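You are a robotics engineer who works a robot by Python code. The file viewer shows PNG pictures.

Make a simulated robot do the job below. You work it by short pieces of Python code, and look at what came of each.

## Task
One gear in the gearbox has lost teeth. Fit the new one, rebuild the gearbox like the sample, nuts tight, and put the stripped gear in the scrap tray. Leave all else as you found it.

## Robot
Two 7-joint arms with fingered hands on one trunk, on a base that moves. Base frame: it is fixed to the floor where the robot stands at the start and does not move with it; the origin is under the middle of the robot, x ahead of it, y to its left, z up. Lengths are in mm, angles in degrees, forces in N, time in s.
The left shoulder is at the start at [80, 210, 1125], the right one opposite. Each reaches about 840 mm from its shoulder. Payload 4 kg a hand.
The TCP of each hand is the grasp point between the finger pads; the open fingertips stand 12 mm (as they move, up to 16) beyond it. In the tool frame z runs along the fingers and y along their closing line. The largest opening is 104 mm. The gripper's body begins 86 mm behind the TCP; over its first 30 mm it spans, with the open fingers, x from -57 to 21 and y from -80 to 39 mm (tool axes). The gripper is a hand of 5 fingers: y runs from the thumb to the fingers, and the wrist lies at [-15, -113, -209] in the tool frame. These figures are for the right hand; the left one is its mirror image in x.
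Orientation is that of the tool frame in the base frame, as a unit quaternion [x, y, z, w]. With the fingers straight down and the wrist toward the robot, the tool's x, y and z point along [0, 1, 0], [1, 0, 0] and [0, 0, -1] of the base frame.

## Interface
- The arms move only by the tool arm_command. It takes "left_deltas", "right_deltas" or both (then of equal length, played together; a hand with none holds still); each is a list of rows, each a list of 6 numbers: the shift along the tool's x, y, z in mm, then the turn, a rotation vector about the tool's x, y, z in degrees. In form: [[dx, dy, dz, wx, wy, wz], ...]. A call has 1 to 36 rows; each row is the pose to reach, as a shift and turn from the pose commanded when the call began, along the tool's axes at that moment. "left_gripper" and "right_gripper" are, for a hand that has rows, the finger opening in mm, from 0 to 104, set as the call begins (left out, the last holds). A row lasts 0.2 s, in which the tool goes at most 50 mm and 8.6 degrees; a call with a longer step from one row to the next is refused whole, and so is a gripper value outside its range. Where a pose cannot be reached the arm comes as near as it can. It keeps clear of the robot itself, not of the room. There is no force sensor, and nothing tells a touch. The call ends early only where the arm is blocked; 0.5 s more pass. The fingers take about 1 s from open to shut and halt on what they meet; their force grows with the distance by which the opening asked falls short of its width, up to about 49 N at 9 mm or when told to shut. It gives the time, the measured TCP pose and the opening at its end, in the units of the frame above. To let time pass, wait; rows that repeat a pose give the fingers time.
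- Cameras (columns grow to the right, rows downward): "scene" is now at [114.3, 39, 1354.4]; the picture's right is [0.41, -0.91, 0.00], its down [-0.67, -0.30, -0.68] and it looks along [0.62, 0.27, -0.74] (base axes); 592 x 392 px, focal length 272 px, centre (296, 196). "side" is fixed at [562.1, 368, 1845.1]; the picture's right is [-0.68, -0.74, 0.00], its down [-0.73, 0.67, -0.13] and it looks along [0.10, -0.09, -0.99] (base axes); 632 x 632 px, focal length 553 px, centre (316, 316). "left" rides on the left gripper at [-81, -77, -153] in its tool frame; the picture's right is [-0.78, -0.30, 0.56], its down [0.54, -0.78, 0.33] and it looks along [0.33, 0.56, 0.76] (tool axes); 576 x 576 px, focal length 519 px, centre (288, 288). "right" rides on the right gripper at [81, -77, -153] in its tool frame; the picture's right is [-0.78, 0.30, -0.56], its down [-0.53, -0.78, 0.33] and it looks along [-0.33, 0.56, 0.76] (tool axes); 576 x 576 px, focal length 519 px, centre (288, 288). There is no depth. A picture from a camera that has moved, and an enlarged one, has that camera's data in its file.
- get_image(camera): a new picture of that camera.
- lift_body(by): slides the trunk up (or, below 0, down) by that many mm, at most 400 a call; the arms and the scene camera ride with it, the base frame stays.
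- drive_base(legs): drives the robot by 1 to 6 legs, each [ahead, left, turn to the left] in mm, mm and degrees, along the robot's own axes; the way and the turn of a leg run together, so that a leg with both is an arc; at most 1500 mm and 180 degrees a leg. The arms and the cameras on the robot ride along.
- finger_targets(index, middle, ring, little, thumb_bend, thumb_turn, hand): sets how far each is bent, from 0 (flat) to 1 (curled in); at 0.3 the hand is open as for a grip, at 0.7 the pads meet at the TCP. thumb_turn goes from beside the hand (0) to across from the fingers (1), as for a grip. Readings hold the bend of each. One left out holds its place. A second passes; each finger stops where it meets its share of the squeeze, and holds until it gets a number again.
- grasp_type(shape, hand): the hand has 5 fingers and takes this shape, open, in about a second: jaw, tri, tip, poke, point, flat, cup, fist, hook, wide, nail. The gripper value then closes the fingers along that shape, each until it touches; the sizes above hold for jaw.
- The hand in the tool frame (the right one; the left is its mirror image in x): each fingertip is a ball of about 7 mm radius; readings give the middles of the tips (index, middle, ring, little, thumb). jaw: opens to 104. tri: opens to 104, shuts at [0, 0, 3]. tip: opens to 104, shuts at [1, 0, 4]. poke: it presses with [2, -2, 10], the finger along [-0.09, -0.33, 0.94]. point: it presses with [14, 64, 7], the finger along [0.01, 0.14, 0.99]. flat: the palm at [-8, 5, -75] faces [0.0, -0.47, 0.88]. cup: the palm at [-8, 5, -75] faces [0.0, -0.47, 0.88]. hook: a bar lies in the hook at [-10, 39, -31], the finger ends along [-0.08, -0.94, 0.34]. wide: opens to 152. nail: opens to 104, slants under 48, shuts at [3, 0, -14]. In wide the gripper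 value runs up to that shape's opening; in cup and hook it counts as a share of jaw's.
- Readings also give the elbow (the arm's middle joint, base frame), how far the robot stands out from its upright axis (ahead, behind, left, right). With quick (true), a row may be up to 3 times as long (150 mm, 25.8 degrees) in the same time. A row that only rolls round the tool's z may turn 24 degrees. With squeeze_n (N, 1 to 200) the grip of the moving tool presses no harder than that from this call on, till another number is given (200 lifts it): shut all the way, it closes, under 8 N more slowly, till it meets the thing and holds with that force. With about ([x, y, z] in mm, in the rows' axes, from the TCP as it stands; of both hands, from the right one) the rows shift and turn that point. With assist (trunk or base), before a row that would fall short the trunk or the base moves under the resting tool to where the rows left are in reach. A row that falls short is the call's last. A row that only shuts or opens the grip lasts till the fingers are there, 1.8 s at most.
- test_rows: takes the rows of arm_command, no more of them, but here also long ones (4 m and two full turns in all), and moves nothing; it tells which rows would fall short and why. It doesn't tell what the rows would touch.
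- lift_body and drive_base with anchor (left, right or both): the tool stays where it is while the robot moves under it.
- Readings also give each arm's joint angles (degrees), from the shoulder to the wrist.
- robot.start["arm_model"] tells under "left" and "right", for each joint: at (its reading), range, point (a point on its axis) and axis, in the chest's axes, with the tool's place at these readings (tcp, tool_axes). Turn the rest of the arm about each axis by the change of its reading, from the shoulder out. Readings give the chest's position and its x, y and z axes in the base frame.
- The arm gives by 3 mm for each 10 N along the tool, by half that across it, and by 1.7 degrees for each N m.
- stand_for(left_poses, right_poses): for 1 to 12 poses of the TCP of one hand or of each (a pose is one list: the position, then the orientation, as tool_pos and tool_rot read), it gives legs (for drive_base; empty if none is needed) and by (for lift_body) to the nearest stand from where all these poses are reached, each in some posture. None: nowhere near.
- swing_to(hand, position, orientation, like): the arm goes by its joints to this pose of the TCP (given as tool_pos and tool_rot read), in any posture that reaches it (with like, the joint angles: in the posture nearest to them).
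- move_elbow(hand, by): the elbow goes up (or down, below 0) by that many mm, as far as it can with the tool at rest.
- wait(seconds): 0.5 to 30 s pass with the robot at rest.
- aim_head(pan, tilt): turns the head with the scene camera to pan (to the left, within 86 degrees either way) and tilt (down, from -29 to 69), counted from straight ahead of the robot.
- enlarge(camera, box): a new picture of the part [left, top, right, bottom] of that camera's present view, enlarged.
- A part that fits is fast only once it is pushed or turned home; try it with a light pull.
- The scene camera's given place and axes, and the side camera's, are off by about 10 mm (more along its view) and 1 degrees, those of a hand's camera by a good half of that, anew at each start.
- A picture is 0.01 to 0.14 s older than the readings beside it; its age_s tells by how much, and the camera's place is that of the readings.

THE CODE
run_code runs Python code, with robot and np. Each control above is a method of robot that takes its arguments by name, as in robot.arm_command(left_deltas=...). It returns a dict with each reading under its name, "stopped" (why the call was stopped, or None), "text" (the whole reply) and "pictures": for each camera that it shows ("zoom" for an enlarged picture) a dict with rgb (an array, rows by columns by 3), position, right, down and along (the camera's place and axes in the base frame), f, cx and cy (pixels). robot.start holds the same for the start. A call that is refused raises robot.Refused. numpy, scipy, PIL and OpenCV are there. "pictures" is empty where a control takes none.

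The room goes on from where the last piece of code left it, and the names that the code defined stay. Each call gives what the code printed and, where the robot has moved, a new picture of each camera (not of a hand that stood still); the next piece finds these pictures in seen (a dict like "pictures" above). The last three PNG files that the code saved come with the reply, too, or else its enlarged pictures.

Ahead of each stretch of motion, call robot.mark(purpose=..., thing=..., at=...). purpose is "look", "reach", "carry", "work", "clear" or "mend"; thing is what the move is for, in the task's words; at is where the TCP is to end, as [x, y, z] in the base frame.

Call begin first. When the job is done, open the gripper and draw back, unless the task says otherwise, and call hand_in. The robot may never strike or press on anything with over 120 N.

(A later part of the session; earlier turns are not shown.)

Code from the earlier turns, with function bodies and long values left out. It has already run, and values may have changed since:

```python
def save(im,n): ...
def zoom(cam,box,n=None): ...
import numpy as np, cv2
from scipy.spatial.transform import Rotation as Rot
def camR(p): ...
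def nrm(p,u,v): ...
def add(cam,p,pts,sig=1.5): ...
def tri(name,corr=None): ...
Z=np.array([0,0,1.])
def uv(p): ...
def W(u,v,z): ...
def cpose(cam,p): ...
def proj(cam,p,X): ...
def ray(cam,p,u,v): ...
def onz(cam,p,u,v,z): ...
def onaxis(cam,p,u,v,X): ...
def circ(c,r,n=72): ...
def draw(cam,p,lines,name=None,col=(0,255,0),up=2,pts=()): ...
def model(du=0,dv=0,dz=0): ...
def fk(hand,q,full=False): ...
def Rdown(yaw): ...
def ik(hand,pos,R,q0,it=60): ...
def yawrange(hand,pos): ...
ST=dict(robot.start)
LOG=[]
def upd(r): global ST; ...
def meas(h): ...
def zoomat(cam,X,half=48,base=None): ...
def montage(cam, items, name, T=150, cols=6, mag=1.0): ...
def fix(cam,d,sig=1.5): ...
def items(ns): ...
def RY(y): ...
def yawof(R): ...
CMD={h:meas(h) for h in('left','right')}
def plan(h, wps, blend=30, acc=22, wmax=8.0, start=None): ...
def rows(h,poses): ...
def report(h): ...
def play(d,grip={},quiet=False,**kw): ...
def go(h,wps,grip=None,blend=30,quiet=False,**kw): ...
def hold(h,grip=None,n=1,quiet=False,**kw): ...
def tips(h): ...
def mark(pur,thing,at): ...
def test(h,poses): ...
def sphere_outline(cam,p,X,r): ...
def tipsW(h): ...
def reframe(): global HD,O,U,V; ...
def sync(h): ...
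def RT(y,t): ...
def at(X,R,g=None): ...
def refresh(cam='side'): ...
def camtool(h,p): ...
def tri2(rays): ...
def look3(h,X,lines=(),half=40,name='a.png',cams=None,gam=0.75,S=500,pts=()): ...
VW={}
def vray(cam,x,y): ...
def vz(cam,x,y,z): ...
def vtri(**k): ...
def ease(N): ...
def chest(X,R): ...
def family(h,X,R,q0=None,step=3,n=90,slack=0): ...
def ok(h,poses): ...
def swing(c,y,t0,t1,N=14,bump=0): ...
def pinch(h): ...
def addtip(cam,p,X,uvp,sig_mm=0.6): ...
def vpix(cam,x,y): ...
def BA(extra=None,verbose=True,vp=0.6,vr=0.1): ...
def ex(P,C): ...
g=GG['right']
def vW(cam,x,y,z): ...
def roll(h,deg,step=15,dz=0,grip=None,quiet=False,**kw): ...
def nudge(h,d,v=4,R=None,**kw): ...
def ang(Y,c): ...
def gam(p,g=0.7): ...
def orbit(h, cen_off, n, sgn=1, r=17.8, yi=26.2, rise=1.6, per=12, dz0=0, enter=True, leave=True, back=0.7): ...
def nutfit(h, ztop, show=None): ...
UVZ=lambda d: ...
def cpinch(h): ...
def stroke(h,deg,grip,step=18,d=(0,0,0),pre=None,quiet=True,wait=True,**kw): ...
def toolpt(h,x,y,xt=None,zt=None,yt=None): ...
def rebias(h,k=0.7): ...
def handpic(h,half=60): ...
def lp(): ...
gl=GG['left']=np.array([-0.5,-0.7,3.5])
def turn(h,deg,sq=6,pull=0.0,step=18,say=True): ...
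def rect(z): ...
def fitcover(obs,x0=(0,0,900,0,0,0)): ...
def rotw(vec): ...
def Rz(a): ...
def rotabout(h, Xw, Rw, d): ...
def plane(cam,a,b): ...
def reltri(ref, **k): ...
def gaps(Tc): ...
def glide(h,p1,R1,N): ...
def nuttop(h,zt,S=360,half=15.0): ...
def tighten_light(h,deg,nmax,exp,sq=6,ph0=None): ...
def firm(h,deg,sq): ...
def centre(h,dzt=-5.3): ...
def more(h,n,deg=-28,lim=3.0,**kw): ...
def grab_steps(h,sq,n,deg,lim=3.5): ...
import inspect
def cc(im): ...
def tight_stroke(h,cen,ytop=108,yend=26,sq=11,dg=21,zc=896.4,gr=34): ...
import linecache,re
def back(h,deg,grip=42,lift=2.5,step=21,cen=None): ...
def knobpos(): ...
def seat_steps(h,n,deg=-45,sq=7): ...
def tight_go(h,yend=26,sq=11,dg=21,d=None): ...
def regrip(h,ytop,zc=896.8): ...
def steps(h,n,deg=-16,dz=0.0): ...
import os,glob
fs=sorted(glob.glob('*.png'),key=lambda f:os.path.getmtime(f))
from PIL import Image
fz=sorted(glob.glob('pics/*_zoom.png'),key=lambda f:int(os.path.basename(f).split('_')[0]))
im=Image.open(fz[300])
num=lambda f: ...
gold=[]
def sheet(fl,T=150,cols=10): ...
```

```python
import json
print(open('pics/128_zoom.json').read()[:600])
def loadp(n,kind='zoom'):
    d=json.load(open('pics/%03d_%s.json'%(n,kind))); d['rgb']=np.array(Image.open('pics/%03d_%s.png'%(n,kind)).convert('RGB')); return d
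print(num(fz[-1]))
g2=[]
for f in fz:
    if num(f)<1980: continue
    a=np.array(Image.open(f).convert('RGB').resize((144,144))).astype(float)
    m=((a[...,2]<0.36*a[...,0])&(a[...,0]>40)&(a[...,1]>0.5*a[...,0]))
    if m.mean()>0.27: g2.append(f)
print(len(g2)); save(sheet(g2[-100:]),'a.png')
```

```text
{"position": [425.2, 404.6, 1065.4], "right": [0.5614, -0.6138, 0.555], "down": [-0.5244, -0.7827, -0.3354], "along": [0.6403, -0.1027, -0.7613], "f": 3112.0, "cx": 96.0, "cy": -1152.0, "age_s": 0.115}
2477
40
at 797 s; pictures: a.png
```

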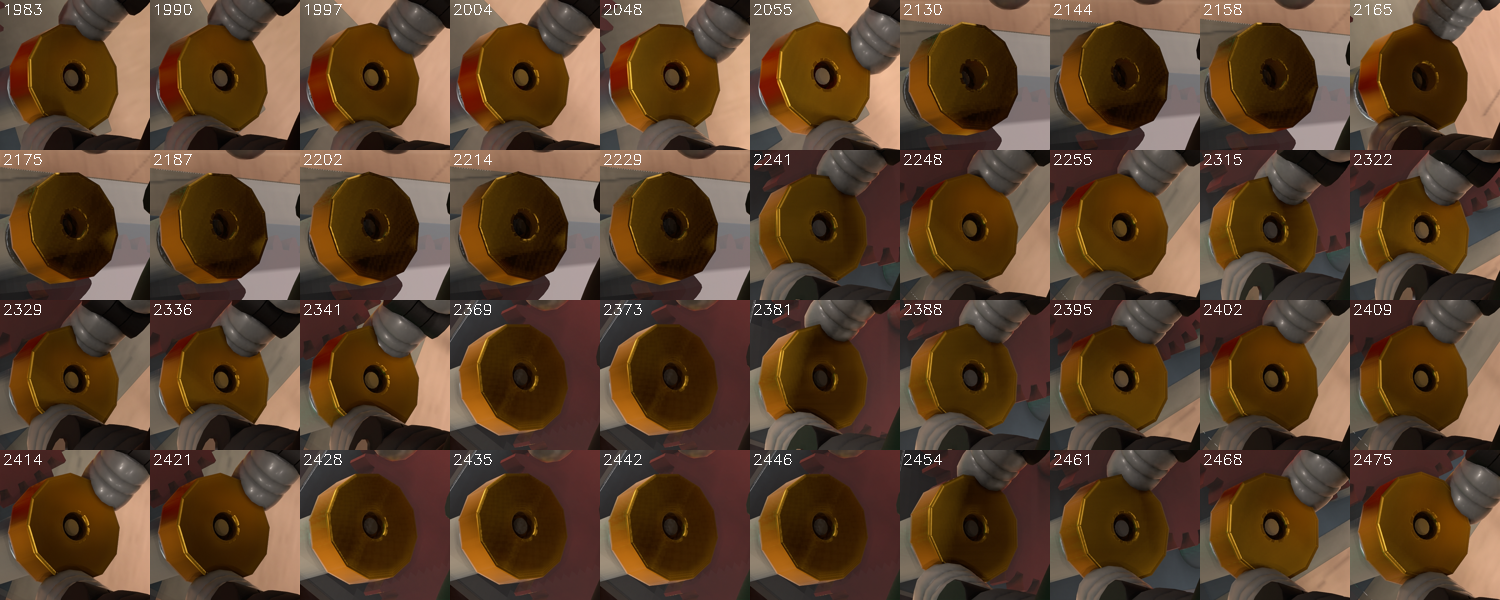

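```python
from scipy.optimize import minimize
def ray_(cam,p,x,y):
    o,R=cpose(cam,p); d=R@np.array([(x-p['cx'])/p['f'],(y-p['cy'])/p['f'],1.0]); return o,d/np.linalg.norm(d)
def depth(p,cam='right',px=None,z=900.3,S=300,half=5.0):
    im=p['rgb'].astype(float); H=im.shape[0]
    if px is None:
        g_=im.sum(2); m=(im[...,1]<0.35*np.median(im[H//3:2*H//3,H//3:2*H//3,1])).astype(np.uint8); m=cv2.morphologyEx(m,cv2.MORPH_CLOSE,np.ones((9,9),np.uint8))
        n,lab,st,ce=cv2.connectedComponentsWithStats(m); k=max(range(1,n),key=lambda i:min(st[i,4],2500)/(1+(np.linalg.norm(ce[i]-H/2)/60)**4)); px=(st[k,0]+st[k,2]/2,st[k,1]+st[k,3]/2)
    o,d=ray_(cam,p,*px); c=o+d*(z-o[2])/d[2]; e1=(o-c)*[1,1,0]; tn=np.linalg.norm(e1)/(o-c)[2]; e1/=np.linalg.norm(e1); e2=np.cross(Z,e1)
    t=np.linspace(-half,half,S); aa,bb=np.meshgrid(t,t); q=(proj(cam,p,c+aa.reshape(-1,1)*e1+bb.reshape(-1,1)*e2)-0.5).astype(np.float32)
    r=cv2.remap(np.ascontiguousarray(p['rgb']),q[:,0].reshape(S,S),q[:,1].reshape(S,S),cv2.INTER_CUBIC); k=(S-1)/(2*half)
    G_=cv2.GaussianBlur(np.sqrt(r[...,1].astype(np.float32)+1),(0,0),1.5); an=np.radians(np.arange(0,360,4))
    def edge(x,sg,an):
        f=lambda R_:cv2.remap(G_,((x[0]+R_*np.cos(an)+half)*k).astype(np.float32)[None],((x[1]+R_*np.sin(an)+half)*k).astype(np.float32)[None],cv2.INTER_LINEAR)[0]
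        return np.sqrt(np.clip(sg*(f(x[2]+0.08)-f(x[2]-0.08)),0,None)).mean()
    def fit(sg,xs,ys,rs,an):
        b=max(((edge(np.array([a,b_,r_]),sg,an),a,b_,r_) for a in xs for b_ in ys for r_ in rs)); x0=np.array(b[1:])
        return minimize(lambda x:-edge(x,sg,an),x0,method='Nelder-Mead',options=dict(xatol=0.003,fatol=1e-4,initial_simplex=x0+np.vstack([np.zeros(3),np.eye(3)*0.06]))).x
    ho=fit(1,np.arange(-.9,.91,.1),np.arange(-.7,.71,.1),(3.0,3.1,3.2,3.3),an)
    su=fit(-1,ho[0]+np.arange(0.3,2.0,.1),ho[1]+np.arange(-.3,.31,.1),(1.9,2.0,2.1),an)
    r=(255*(r/255.)**0.55).astype(np.uint8)
    for x,col in((ho,(0,255,0)),(su,(0,255,255))):
        for a in an[::5]: cv2.circle(r,(int(round((x[0]+x[2]*np.cos(a)+half)*k)),int(round((x[1]+x[2]*np.sin(a)+half)*k))),1,col,-1)
    dp=(su[0]-ho[0])/tn; cv2.putText(r,'%.2f'%dp,(4,290),0,0.7,(255,255,255),2)
    return dp,r,(round(tn,2),ho[2].round(2),su[2].round(2),(su[1]-ho[1]).round(2),uv(c)[:2].round(0))
IM=[]
for n,cam,px in [(97,'right',(295,310)),(98,'right',(305,325)),(128,'right',(248,297)),(136,'right',(268,285)),(336,'right',(280,280)),(337,'right',(285,278)),(154,'left',(290,298)),(163,'left',(452,422)),(1997,'right',None),(2048,'right',None),(2055,'right',None),(2255,'right',None),(2341,'right',None),(2414,'right',None),(2468,'right',None),(2475,'right',None)]:
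    dp,r,inf=depth(loadp(n),cam,px); cv2.putText(r,str(n),(4,20),0,0.7,(255,255,255),2); IM.append(r); print(n,round(dp,3),inf)
save(np.vstack([np.hstack(IM[i:i+4]) for i in range(0,16,4)]),'a.png')
```

```text
97 1.326 (np.float64(0.8), np.float64(3.23), np.float64(1.99), np.float64(-0.06), array([212.,  36.]))
98 1.41 (np.float64(0.61), np.float64(3.29), np.float64(2.0), np.float64(-0.02), array([214., -36.]))
128 0.345 (np.float64(0.73), np.float64(3.28), np.float64(1.98), np.float64(0.01), array([211., -36.]))
136 1.393 (np.float64(0.72), np.float64(3.27), np.float64(1.99), np.float64(-0.04), array([212., -36.]))
336 1.268 (np.float64(1.02), np.float64(3.15), np.float64(2.01), np.float64(-0.04), array([212.,  37.]))
337 1.379 (np.float64(0.66), np.float64(3.29), np.float64(2.01), np.float64(-0.0), array([212., -35.]))
154 1.382 (np.float64(0.51), np.float64(3.3), np.float64(1.99), np.float64(0.02), array([-40.,  -1.]))
163 0.904 (np.float64(0.54), np.float64(3.27), np.float64(1.91), np.float64(-0.3), array([-41.,   4.]))
1997 1.516 (np.float64(0.69), np.float64(3.33), np.float64(1.97), np.float64(0.0), array([214.,  17.]))
2048 1.501 (np.float64(0.69), np.float64(3.36), np.float64(1.99), np.float64(0.01), array([215.,  15.]))
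2055 1.29 (np.float64(0.67), np.float64(3.26), np.float64(2.01), np.float64(-0.02), array([215.,  15.]))
2255 1.827 (np.float64(0.69), np.float64(3.35), np.float64(1.96), np.float64(0.01), array([208., -59.]))
2341 1.621 (np.float64(0.71), np.float64(3.35), np.float64(1.98), np.float64(-0.0), array([207., -56.]))
2414 1.29 (np.float64(0.69), np.float64(3.26), np.float64(2.0), np.float64(-0.01), array([208., -56.]))
2468 1.262 (np.float64(0.69), np.float64(3.23), np.float64(2.0), np.float64(0.01), array([210., -57.]))
2475 1.304 (np.float64(0.68), np.float64(3.26), np.float64(1.99), np.float64(-0.03), array([210., -58.]))
at 797 s; pictures: a.png
```

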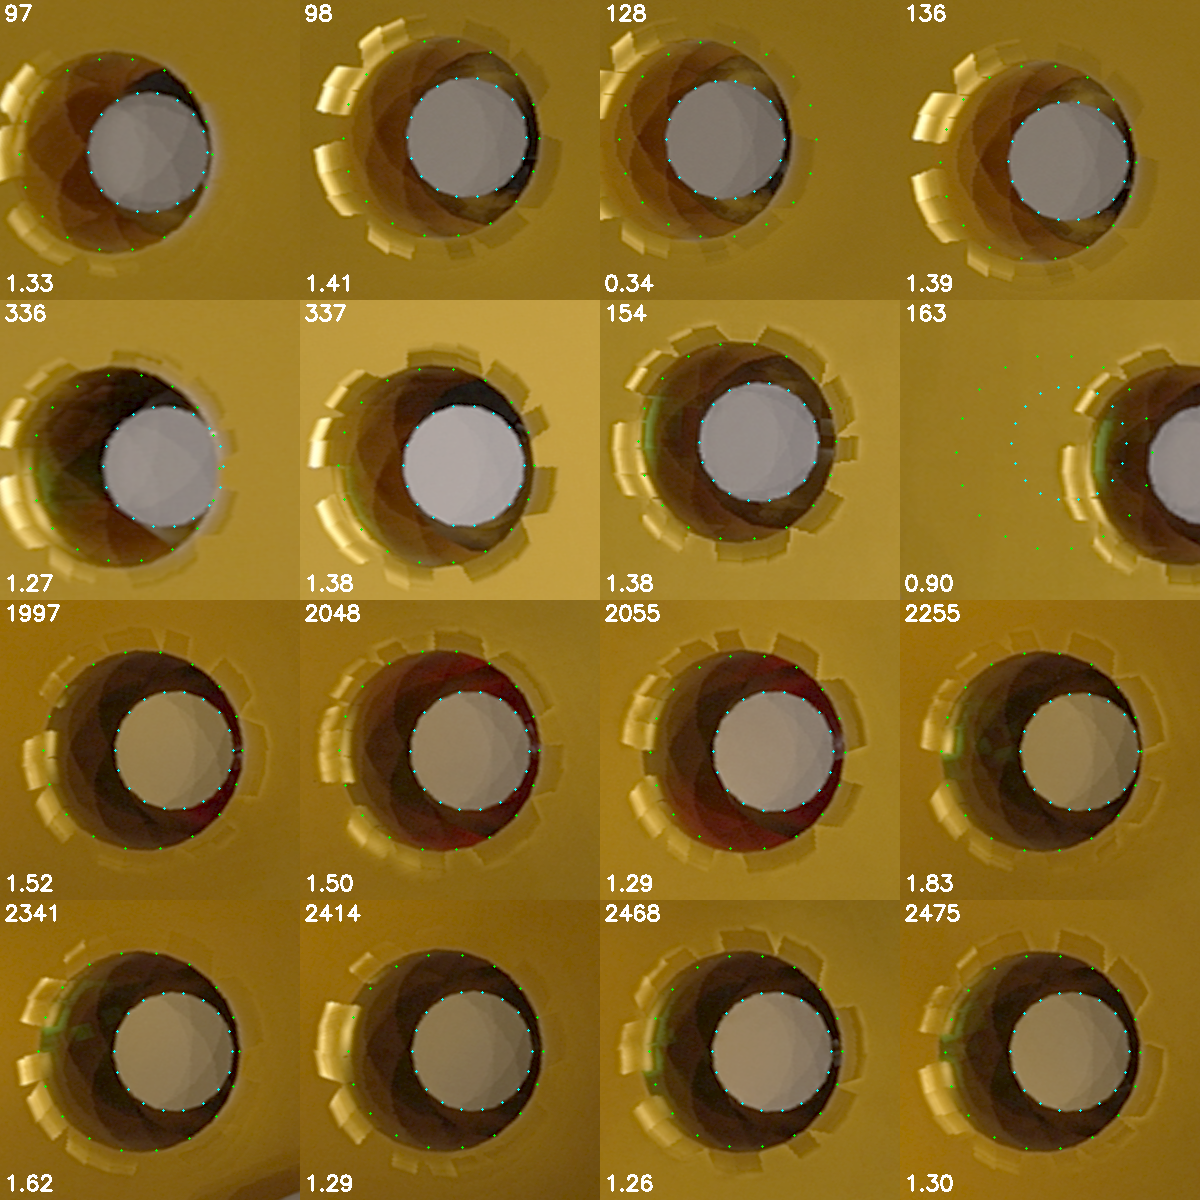

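```python
src=inspect.getsource(depth).replace("ho=fit(1,np.arange(-.9,.91,.1),np.arange(-.7,.71,.1),(3.0,3.1,3.2,3.3),an)",
"ho=fit(1,np.arange(-1.4,1.41,.1),np.arange(-.7,.71,.1),(3.2,3.3),an); ho=fit(1,ho[0]+np.arange(-.2,.21,.05),ho[1]+np.arange(-.1,.11,.05),(3.3,3.35,3.4),np.radians(np.r_[np.arange(-105,-24,2),np.arange(25,106,2)]))")
exec(src.replace('def depth','def depth2'))
IM=[]
L_=[(97,'right',(295,310)),(98,'right',(305,325)),(128,'right',(240,297)),(136,'right',(268,285)),(336,'right',(280,280)),(337,'right',(285,278)),(154,'left',(290,298))]+[(n,'right',None) for n in (1983,1990,1997,2004,2048,2055,2248,2255,2322,2329,2336,2341,2395,2402,2409,2414,2421,2461,2468,2475)]
for n,cam,px in L_:
    dp,r,inf=depth2(loadp(n),cam,px); print(n,round(dp,3),[float(x) for x in inf[:4]],inf[4])
```

```text
97 1.567 [0.8, 3.37, 1.99, -0.01] [212.  36.]
98 1.525 [0.61, 3.35, 2.0, 0.0] [214. -36.]
128 0.208 [0.72, 3.26, 1.98, 0.02] [210. -36.]
136 1.525 [0.72, 3.35, 1.99, -0.01] [212. -36.]
336 1.542 [1.02, 3.35, 2.02, -0.04] [212.  37.]
337 1.593 [0.66, 3.39, 2.01, -0.03] [212. -35.]
154 1.565 [0.51, 3.35, 1.99, -0.0] [-40.  -1.]
1983 1.542 [0.7, 3.36, 1.99, -0.01] [217.  17.]
1990 1.523 [0.71, 3.34, 1.98, 0.0] [215.  18.]
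1997 1.522 [0.69, 3.34, 1.97, -0.01] [214.  17.]
2004 1.518 [0.69, 3.34, 1.97, -0.01] [214.  17.]
2048 1.486 [0.69, 3.35, 1.99, 0.0] [215.  15.]
2055 1.537 [0.67, 3.38, 2.01, 0.01] [215.  15.]
2248 1.831 [0.69, 3.34, 1.96, 0.01] [208. -59.]
2255 1.829 [0.69, 3.34, 1.96, 0.01] [208. -59.]
2322 1.686 [0.71, 3.36, 1.99, 0.01] [209. -57.]
2329 1.647 [0.71, 3.34, 1.97, -0.01] [208. -57.]
2336 1.652 [0.71, 3.34, 1.98, -0.01] [208. -57.]
2341 1.613 [0.71, 3.35, 1.98, -0.0] [207. -56.]
2395 1.534 [0.71, 3.36, 2.0, -0.0] [208. -57.]
2402 1.511 [0.7, 3.35, 1.99, -0.01] [208. -58.]
2409 1.513 [0.7, 3.36, 1.99, -0.0] [209. -58.]
2414 1.516 [0.69, 3.38, 2.0, 0.01] [208. -56.]
2421 1.516 [0.69, 3.38, 2.0, 0.01] [208. -56.]
2461 1.524 [0.7, 3.37, 1.98, 0.01] [209. -56.]
2468 1.512 [0.69, 3.36, 2.0, 0.01] [210. -57.]
2475 1.489 [0.68, 3.35, 1.99, -0.0] [210. -58.]
at 797 s; pictures: none, as the robot has not moved
```

```python
cand=[]
for f in fz:
    n=num(f)
    if not 1400<n<1900: continue
    d=json.load(open(f.replace('.png','.json'))); u_=uv(np.array(d['position']))
    if u_[0]<110 and u_[2]<1120 and d['f']>2000:
        a=np.array(Image.open(f).convert('RGB').resize((144,144))).astype(float)
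        m=((a[...,2]<0.36*a[...,0])&(a[...,0]>40)&(a[...,1]>0.5*a[...,0]))
        if m.mean()>0.12: cand.append(f)
print([num(f) for f in cand]); IM=[]
for f in cand[-12:]:
    try:
        dp,r,inf=depth2(loadp(num(f)),'left',None); print(num(f),round(dp,3),[float(x) for x in inf[:4]],inf[4]); cv2.putText(r,str(num(f)),(4,20),0,0.7,(255,255,255),2); IM.append(r)
    except Exception as e: print(f,e)
while len(IM)%4: IM.append(IM[0]*0)
save(np.vstack([np.hstack(IM[i:i+4]) for i in range(0,len(IM),4)]),'a.png')
```

```text
[1405, 1408, 1414, 1420, 1426, 1431, 1434, 1438, 1442, 1445, 1451, 1455, 1459, 1463, 1467, 1471, 1474, 1480, 1484, 1488, 1492, 1496, 1499, 1504, 1506, 1509, 1511, 1513, 1516, 1518, 1523, 1525, 1528, 1530, 1534, 1536, 1538, 1541, 1543, 1547, 1549, 1551, 1555, 1557, 1633, 1635, 1645, 1647, 1657, 1659, 1669, 1671, 1681, 1683, 1693, 1695, 1740, 1742, 1817, 1819]
1657 2.491 [0.7, 3.26, 2.1, -0.17] [216.  38.]
1659 2.018 [0.7, 3.18, 1.9, 0.12] [216.  38.]
1669 2.131 [0.72, 3.59, 1.82, 0.08] [217.  38.]
1671 2.034 [0.71, 3.45, 1.94, 0.04] [217.  38.]
1681 1.747 [0.71, 3.55, 1.89, 0.08] [217.  38.]
1683 1.711 [0.71, 3.42, 2.03, 0.01] [217.  38.]
1693 1.481 [0.71, 3.54, 1.94, 0.08] [218.  33.]
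1695 1.495 [0.71, 3.45, 2.06, 0.01] [218.  33.]
1740 1.74 [0.72, 3.63, 2.15, -0.03] [216.  31.]
1742 1.518 [0.73, 3.52, 2.16, 0.05] [216.  31.]
1817 1.408 [0.71, 3.58, 2.05, 0.15] [215.  30.]
1819 1.366 [0.71, 3.49, 2.18, -0.03] [215.  30.]
at 797 s; pictures: a.png
```

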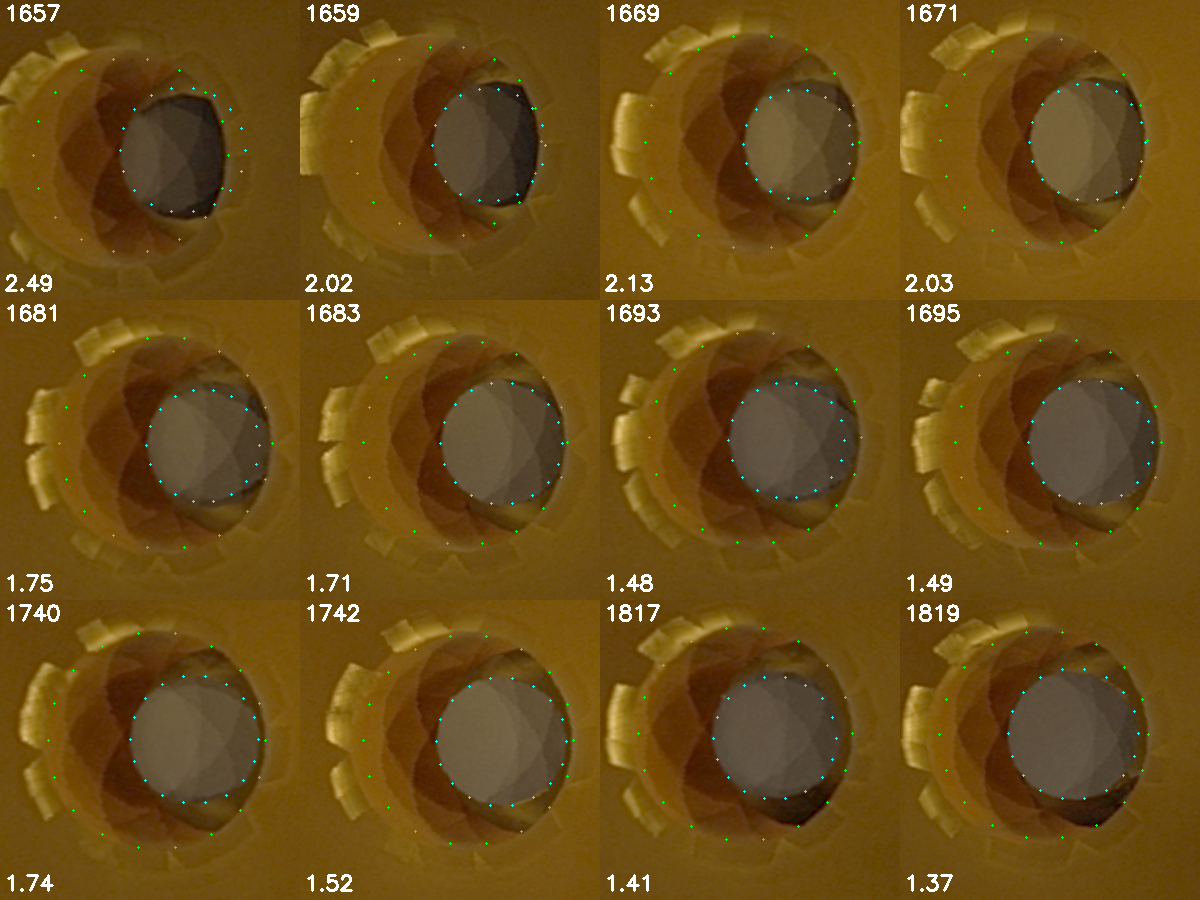

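```python
IM=[]
for n in [1530,1534,1536,1538,1541,1543,1547,1549,1551,1555,1557]:
    try:
        dp,r,inf=depth2(loadp(n),'left',None); print(n,round(dp,3),[float(x) for x in inf[:4]],inf[4]); cv2.putText(r,str(n),(4,20),0,0.7,(255,255,255),2); IM.append(r)
    except Exception as e: print(n,e)
p=zoomat('left',W(-38.5,0.9,900),48); IM.append(cv2.resize(p['rgb'],(300,300)))
while len(IM)%4: IM.append(IM[0]*0)
save(np.vstack([np.hstack(IM[i:i+4]) for i in range(0,len(IM),4)]),'a.png')
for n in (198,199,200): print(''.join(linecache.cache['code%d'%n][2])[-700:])
```

```text
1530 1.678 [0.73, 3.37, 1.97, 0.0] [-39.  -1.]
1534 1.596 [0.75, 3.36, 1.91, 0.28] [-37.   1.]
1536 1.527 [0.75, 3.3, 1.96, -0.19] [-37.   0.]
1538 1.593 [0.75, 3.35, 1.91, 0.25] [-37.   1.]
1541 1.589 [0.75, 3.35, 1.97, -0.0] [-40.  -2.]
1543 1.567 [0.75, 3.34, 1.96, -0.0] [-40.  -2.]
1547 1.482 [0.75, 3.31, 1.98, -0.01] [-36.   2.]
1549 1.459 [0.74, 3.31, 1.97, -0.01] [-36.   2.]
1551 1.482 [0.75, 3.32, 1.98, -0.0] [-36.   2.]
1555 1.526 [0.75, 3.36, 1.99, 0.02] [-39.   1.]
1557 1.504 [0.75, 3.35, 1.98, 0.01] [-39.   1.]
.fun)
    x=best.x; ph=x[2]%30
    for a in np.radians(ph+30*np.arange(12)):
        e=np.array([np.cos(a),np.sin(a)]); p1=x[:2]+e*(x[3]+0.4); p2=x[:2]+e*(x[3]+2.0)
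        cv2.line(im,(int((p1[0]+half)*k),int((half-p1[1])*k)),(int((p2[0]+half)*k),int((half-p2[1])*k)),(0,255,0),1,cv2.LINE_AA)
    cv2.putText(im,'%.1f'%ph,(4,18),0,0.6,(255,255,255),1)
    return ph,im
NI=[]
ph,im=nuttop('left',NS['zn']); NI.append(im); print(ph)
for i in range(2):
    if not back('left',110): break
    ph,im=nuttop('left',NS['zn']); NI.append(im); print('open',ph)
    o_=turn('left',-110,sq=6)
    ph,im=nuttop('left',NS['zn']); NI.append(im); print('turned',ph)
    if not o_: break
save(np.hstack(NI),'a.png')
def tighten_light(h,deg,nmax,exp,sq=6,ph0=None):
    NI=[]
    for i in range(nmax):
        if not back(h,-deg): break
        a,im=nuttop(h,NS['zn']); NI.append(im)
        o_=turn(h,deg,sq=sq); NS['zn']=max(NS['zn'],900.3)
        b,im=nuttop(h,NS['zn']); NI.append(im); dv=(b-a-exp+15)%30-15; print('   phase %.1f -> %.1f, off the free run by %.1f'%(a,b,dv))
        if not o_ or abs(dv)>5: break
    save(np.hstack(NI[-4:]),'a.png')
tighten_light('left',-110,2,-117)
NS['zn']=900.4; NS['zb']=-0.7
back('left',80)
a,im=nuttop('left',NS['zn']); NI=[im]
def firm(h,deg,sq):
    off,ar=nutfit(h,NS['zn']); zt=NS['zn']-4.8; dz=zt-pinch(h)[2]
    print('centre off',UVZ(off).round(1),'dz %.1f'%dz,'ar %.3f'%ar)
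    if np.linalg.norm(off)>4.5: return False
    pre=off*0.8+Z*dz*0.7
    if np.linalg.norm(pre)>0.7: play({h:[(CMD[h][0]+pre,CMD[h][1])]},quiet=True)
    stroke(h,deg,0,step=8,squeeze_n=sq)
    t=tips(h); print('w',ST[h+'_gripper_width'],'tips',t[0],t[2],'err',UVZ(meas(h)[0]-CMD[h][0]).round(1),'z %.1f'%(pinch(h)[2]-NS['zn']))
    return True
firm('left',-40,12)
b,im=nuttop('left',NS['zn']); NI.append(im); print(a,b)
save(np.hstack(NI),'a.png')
at 797 s; pictures: a.png
```

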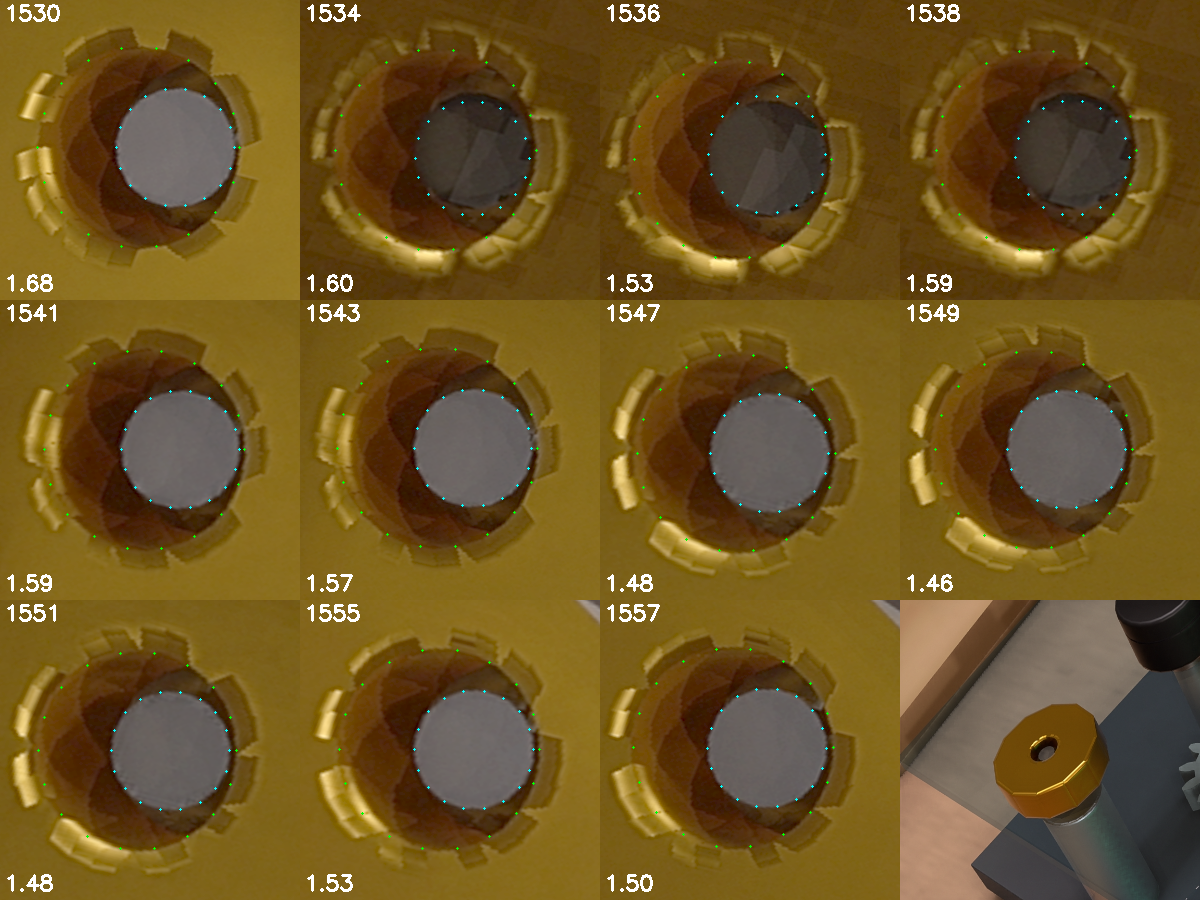

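```python
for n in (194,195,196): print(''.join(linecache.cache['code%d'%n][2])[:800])
print([ (L['time_s'],round(yawof(Rot.from_quat(L['left_tool_rot']).as_matrix())),L['left_elbow']) for L in LOG if 520<L['time_s']<560][-8:])
look3('right',W(372,-57,834),half=36,cams=['scene','side'],S=600,name='b.png',lines=[circ(W(384,-53,837),10)]); VP=dict(VW)
look3('left',W(-38.5,0.9,900),half=36,cams=['left','scene','side'],S=500,lines=[circ(W(-38.5,0.9,900.2),12.1)])
```

```text
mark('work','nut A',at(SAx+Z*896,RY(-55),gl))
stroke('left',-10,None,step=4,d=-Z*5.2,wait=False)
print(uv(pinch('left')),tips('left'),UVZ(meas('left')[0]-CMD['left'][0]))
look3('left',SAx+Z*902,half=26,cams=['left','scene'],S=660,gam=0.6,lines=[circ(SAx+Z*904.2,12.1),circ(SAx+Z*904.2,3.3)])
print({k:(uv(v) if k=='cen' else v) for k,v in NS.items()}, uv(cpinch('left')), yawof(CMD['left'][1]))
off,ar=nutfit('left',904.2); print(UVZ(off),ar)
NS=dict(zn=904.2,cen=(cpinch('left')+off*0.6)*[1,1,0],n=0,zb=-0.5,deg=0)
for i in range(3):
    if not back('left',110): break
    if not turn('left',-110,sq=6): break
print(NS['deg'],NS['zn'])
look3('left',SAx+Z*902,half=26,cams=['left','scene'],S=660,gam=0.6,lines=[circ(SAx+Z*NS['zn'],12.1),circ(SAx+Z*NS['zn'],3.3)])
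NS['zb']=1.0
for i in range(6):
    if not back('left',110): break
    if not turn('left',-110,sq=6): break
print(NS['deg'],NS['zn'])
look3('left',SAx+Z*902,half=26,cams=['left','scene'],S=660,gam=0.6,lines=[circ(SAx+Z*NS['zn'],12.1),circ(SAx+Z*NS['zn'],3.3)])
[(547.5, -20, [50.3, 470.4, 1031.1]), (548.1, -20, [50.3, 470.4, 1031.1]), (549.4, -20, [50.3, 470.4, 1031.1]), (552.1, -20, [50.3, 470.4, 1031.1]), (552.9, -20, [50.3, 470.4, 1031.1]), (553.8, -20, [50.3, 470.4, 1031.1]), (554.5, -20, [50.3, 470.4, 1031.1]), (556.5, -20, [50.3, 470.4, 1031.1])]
at 797 s; pictures: b.png, a.png
```

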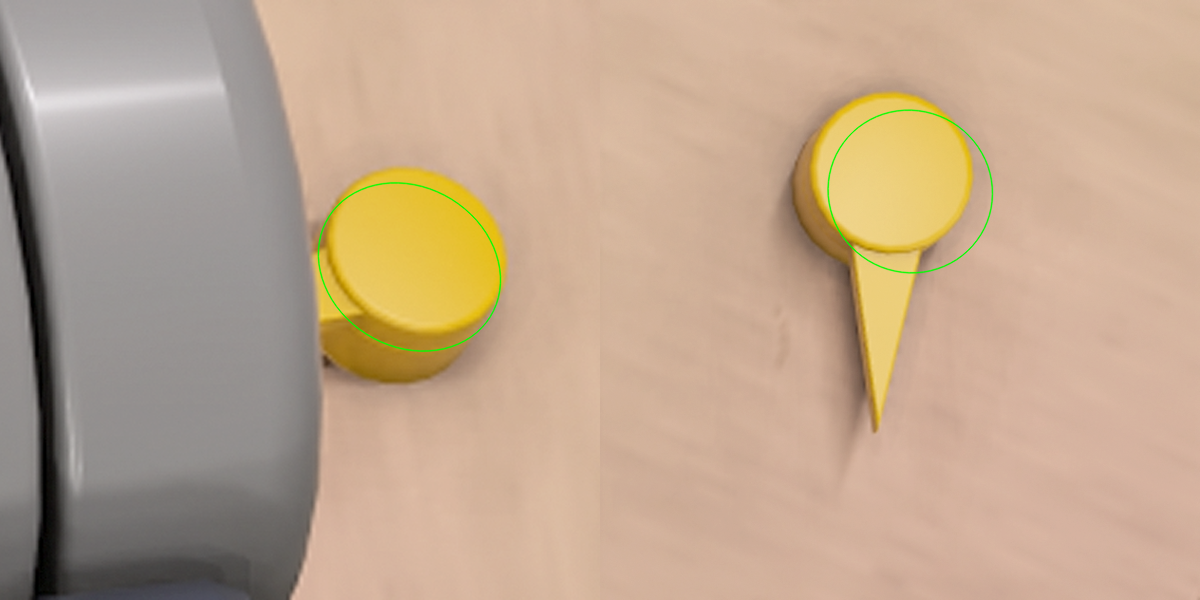

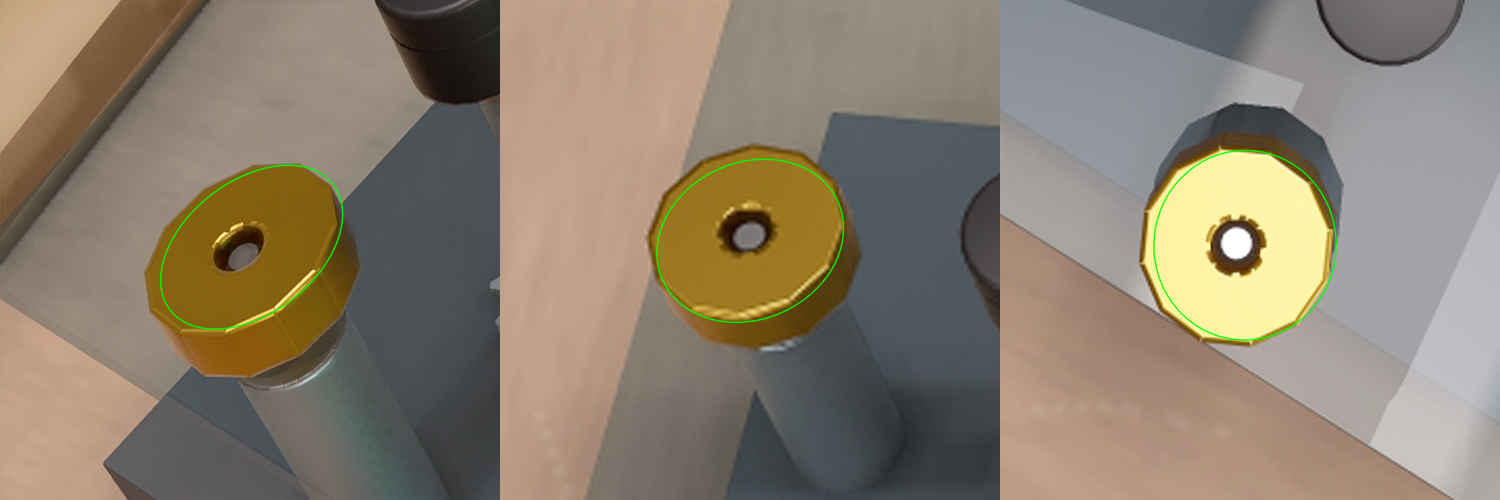

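```python
VA_=dict(VW); print(vz('side',1237,245,900.2),vz('scene',747,231,900.2))
VW.update(VP); print(vz('side',893,172,837),vz('scene',417,250,837),vz('side',876,432,834.5)); PT=vtri(side=(893,172),scene=(417,250))
PT=0.5*(vW('side',893,172,837)+vW('scene',417,250,837)); tipP=vW('side',876,432,834.5); dP=UVZ(tipP-vW('side',893,172,837)); angP=np.degrees(np.arctan2(dP[1],dP[0]))%360; print(uv(PT),angP,np.hypot(*dP[:2]))
SAx=W(-38.8,1.8,0); Rp=RY(-8); Ra=RY(30)
p0,R0=CMD['right']
pr=plan('right',[(p0+Z*32,R0,16),(at(PT+Z*75,Rp,g),Rp,32),(at(PT+Z*17,Rp,g),Rp,18)],blend=[14,24])
pl=plan('left',[(at(SAx+Z*962,Ra,gl),Ra,40),(at(SAx+Z*920,Ra,gl),Ra,16)],blend=20)
for p,Rr in pr: print(uv(p+Rr@g).round(0),end=' ')
print(); 
for p,Rr in pl: print(uv(p+Rr@gl).round(0),end=' ')
print(ok('right',pr),ok('left',pl),ST['left_gripper_width'])
```

```text
[-38.96   1.86 900.2 ] [-39.15   2.24 900.2 ]
[385.26 -50.12 837.  ] [385.15 -51.04 837.  ] [355.77 -61.69 834.5 ]
tri [385.65 -50.29 835.2 ] [0.04, 0.04]
[385.2  -50.58 837.  ] 201.42326167309898 31.67805028548108
[211. -58. 909.] [213. -58. 923.] [228. -57. 927.] [258. -56. 924.] [289. -54. 921.] [319. -53. 918.] [349. -52. 915.] [375. -51. 910.] [384. -51. 899.] [385. -51. 883.] [385. -51. 866.] [385. -51. 854.] 
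[-214. -165. 1026.] [-190. -142. 1017.] [-163. -116. 1007.] [-136.  -91.  998.] [-110.  -66.  988.] [-83. -40. 978.] [-56. -15. 968.] [-42.  -1. 958.] [-39.   2. 946.] [-39.   2. 931.] [-39.   2. 920.] every row is in reach every row is in reach 38.4
at 797 s; pictures: scene, side
```

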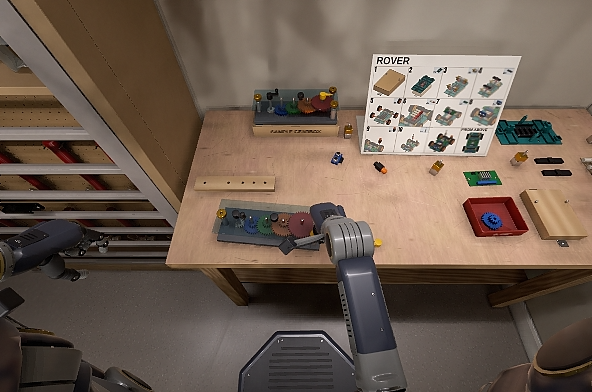

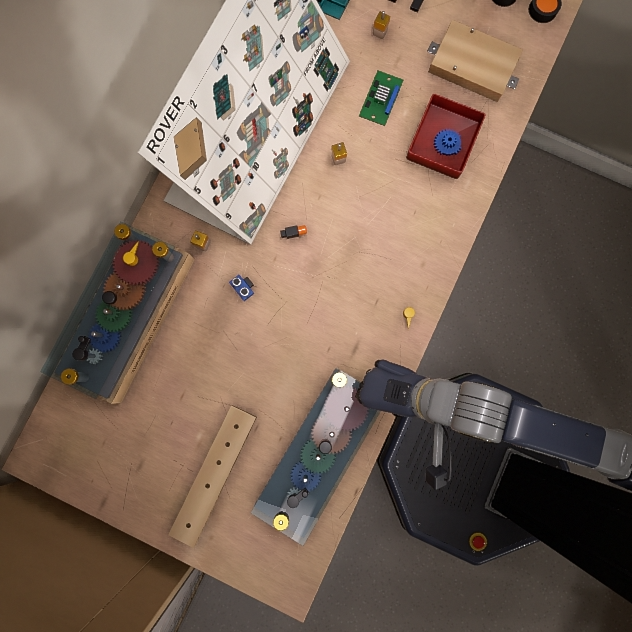

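```python
yl=[round(yawof(Rot.from_quat(L['left_tool_rot']).as_matrix())) for L in LOG if 440<L['time_s']<546]; print(yl[-16:])
assert max(yl)>=40
mark('clear','nut C',p0+Z*30)
play({'right':[(p0,R0)]},{'right':36},quiet=True)
mark('reach','nut A and pointer',at(SAx+Z*897,Ra,gl))
play({'right':pr,'left':pl},{'left':35})
NS=dict(zn=900.3,cen=SAx.copy(),n=0,zb=0.0,deg=0)
off,ar=nutfit('left',900.3); a0,im0=nuttop('left',900.3); print(UVZ(off),ar,uv(pinch('left')+off),a0)
c=pinch('right')*[1,1,0]+Z*836
look3('right',PT,half=34,cams=['right','scene'],S=500,gam=0.7,lines=[circ(c,10)],name='b.png'); VP=dict(VW)
look3('left',SAx+Z*905,half=45,cams=['left','scene'],S=500)
```

```text
[-55, 55, -55, 55, -55, 55, -55, 55, -55, 55, -55, 25, 25, -15, -15, -20]
right t 802.6 uvz [383.38 -46.47 859.1 ] yaw -7.9 err [-2.52  3.5   1.6 ] [ 0.02 -0.26  0.06] w 35.0
left t 802.6 uvz [-41.2    1.67 923.2 ] yaw 29.8 err [-1.61 -0.48 -0.3 ] [-0.07 -0.09 -0.23] w 35.7
[2.08 0.9  0.  ] 1.0665258253571066 [-38.33   2.21 919.7 ] 4.818216820996319
at 803 s; pictures: scene, right, left, side, b.png, a.png
```

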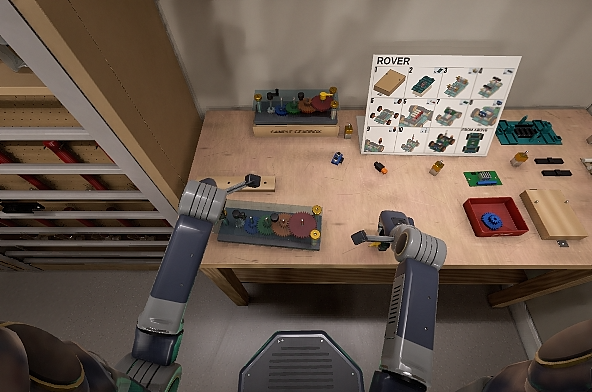

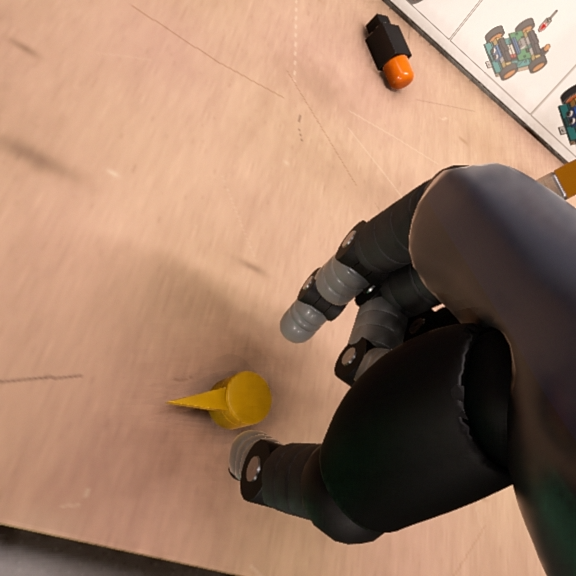

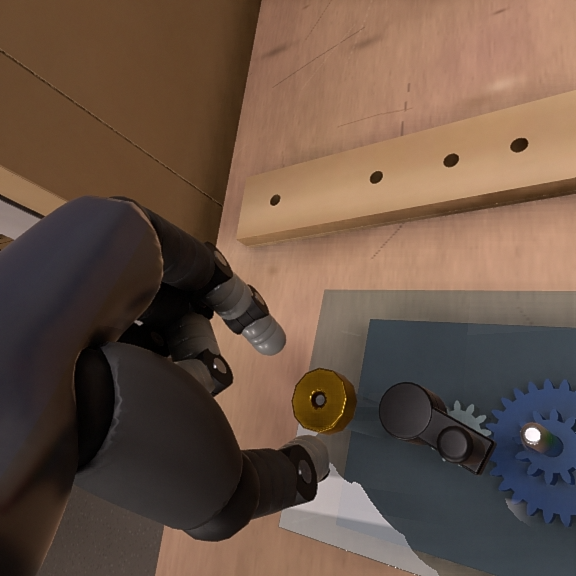

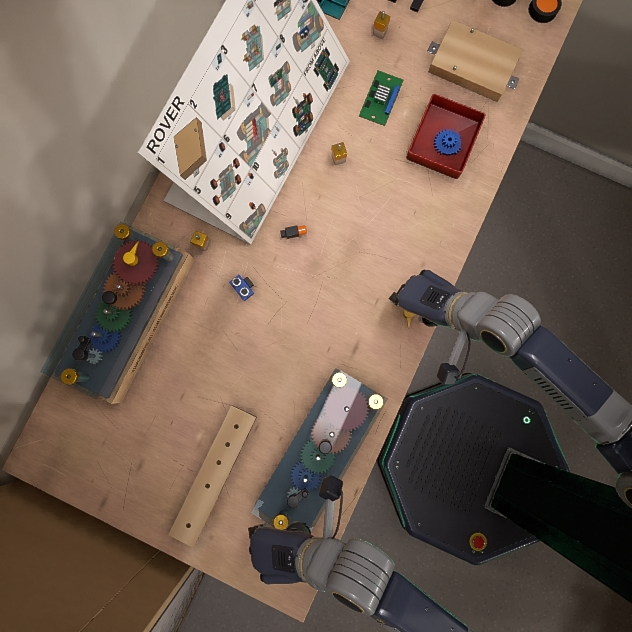

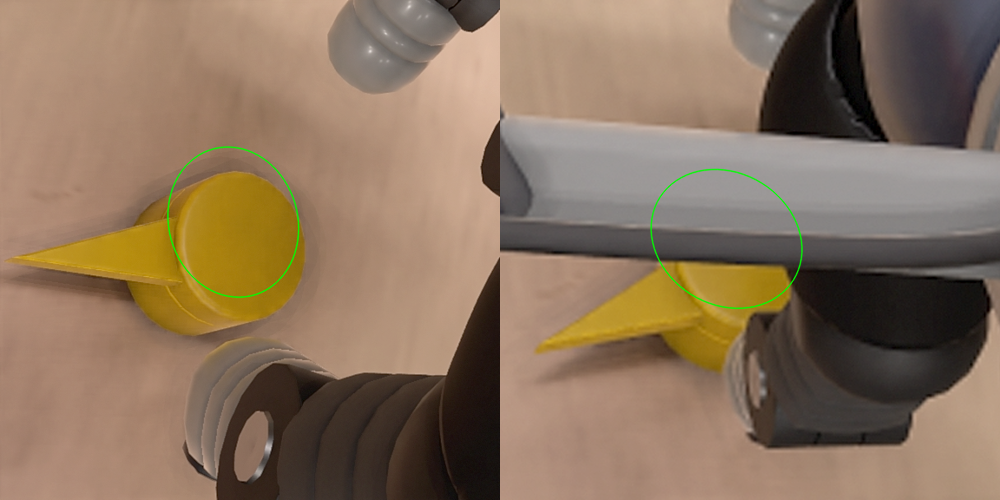

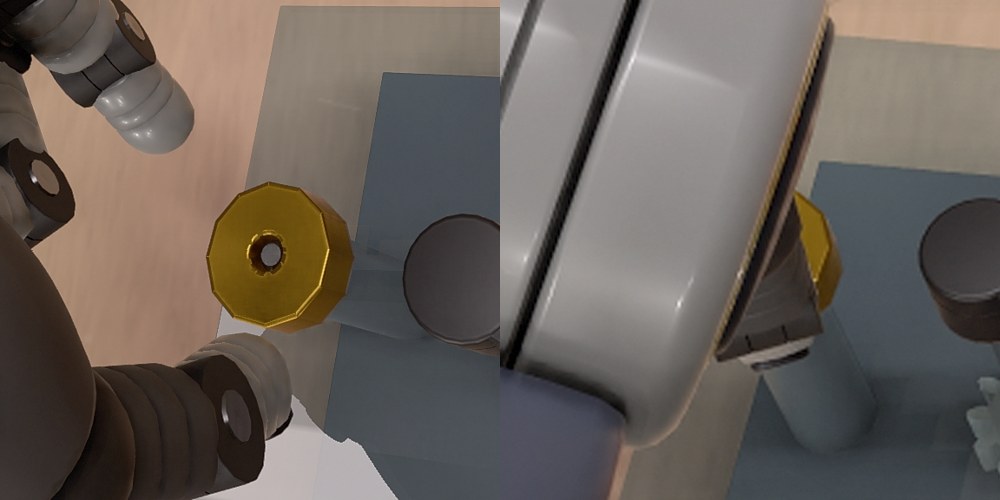

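```python
h='left'; Ra=RY(a0+15)
tg=cpinch(h)+off*0.9; tg[2]=897.0
go(h,[(at(tg,Ra,gl),Ra,9)],grip=34)
def centred(h,zc=897.0):
    for i in range(3):
        off,ar=nutfit(h,NS['zn']); ot=CMD[h][1].T@off; dz=zc-pinch(h)[2]
        print('yaw %.0f in tool'%yawof(CMD[h][1]),ot.round(1),'nut',uv(pinch(h)+off)[:2],'err',UVZ(meas(h)[0]-CMD[h][0]).round(1),'z %.1f'%pinch(h)[2])
        if abs(ot[0])<1.6 and abs(ot[1])<3 and abs(dz)<1.5: return True
        if np.linalg.norm(off)>8 or i==2: return False
        play({h:[(CMD[h][0]+off*0.55+Z*dz*0.5,CMD[h][1])]},quiet=True)
if centred(h):
    mark('work','nut A (tighten)',CMD[h][0])
    tight_go(h,yend=-45,sq=11)
```

```text
left t 804.4 uvz [-39.74   2.93 901.7 ] yaw 19.9 err [-2.1  -0.17  1.2 ] [0.   0.   0.08] w 35.7
yaw 20 in tool [ 0.6 -0.1  0. ] nut [-39.55   2.16] err [-2.1 -0.2  1.2] z 898.2
[-0.7 16.2  4.2] [ -1.5 -16.8   2.6] in tool [-0.9 -0.1]
yaw -1 phase 23.1 turned -11.9 [-0.2 16.7  4.8] [ -1.7 -16.9   3.2] err [-1.9 -0.   1.5] z 898.5 in tool [-0.5 -0.2] [-38.35   2.38]
yaw -22 phase 23.8 turned 0.7 [-1.4 15.   3.7] [ -3.2 -17.7   2.9] err [ 1.2 -1.4  0.4] z 897.4 in tool [4.5 0.9] [-39.5    3.74]
yaw -43 phase 24.4 turned 0.6 [-0.7 12.2  2.6] [ -4.6 -16.    2.7] err [ 2.6 -4.5  0.7] z 897.7 in tool [6.6 2.5] [-37.43   4.44]
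at 809 s; pictures: scene, left, side, a.png
```

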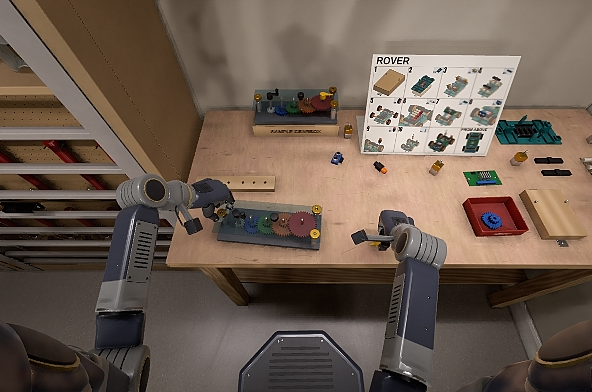

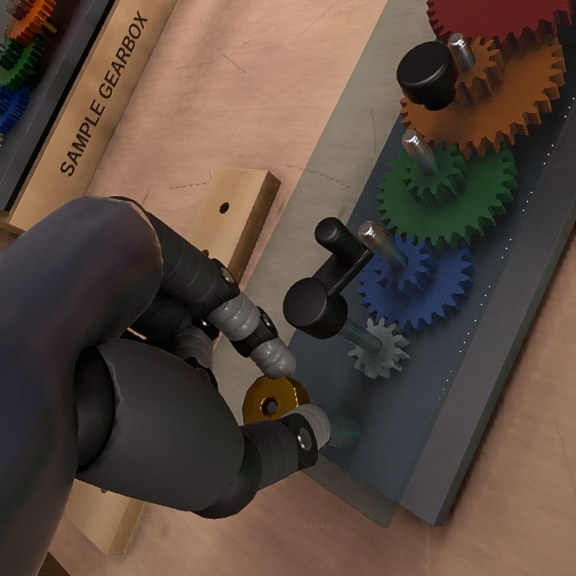

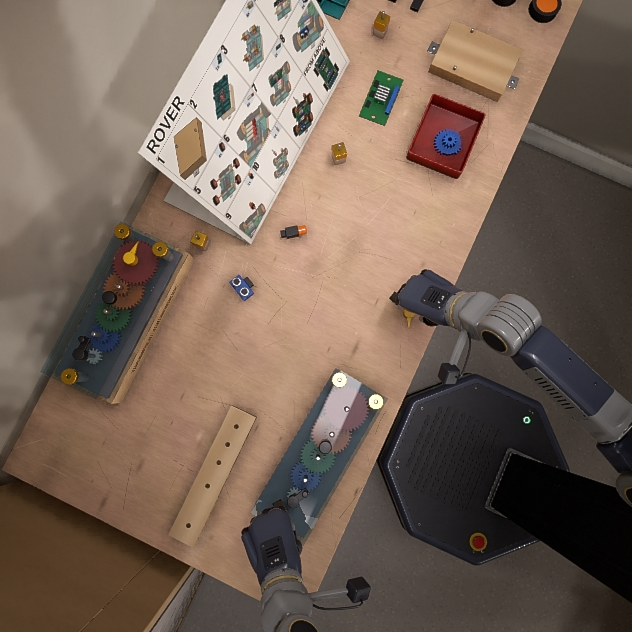

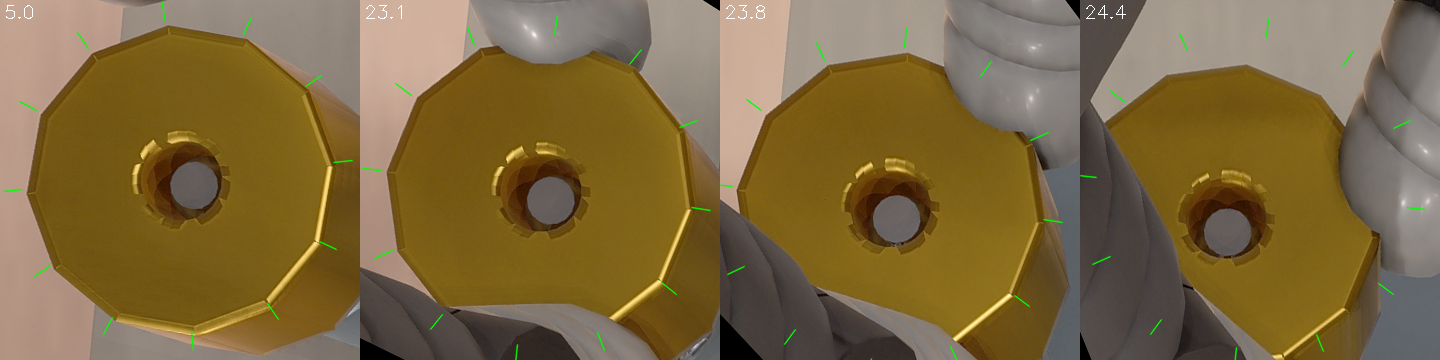

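```python
pp=zoomat('left',pinch('left')*[1,1,0]+Z*900,52)
try: dp,r,inf=depth2(pp,'left',None); print(dp,inf); save(r,'c.png')
except Exception as e: print(e)
VW.update(VP); Y=vW('right',240,247,836); e1=(Y-pinch('right'))*[1,1,0]; print(uv(Y),UVZ(e1))
Rl=RY(-20); rest=at(W(-225,-175,1030),Rl,gl)
mark('clear','nut A',rest)
p0,R0=CMD['left']
play({'left':[(p0,R0)]},{'left':35},quiet=True)
pl=plan('left',[(p0+Z*45,R0,18),(rest,Rl,40)],blend=22); print(ok('left',pl))
play({'left':pl})
mark('reach','pointer',at(Y*[1,1,0]+Z*830,Rp,g))
nudge('right',e1*0.8+Z*(830.8-pinch('right')[2]),v=8,grip=30)
c=pinch('right')*[1,1,0]+Z*836; print(uv(pinch('right')))
look3('right',c,half=30,cams=['right','scene'],S=600,gam=0.7,lines=[circ(c,10)])
```

```text
1.5300394050112034 (np.float64(0.75), np.float64(3.36), np.float64(1.98), np.float64(0.01), array([-40.,   1.]))
[384.31 -50.19 836.  ] [-0.55 -1.51  0.  ]
every row is in reach
left t 813.8 uvz [-229.22 -174.93 1034.7 ] yaw -19.9 err [-3.99 -0.76  1.2 ] [-0.1  -0.05  0.13] w 34.5
right t 814.8 uvz [382.94 -50.06 835.8 ] yaw -7.9 err [-2.52  1.12  2.4 ] [ 0.02 -0.26  0.06] w 31.3
[382.27 -50.67 832.3 ]
at 815 s; pictures: scene, right, left, side, c.png, a.png
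```

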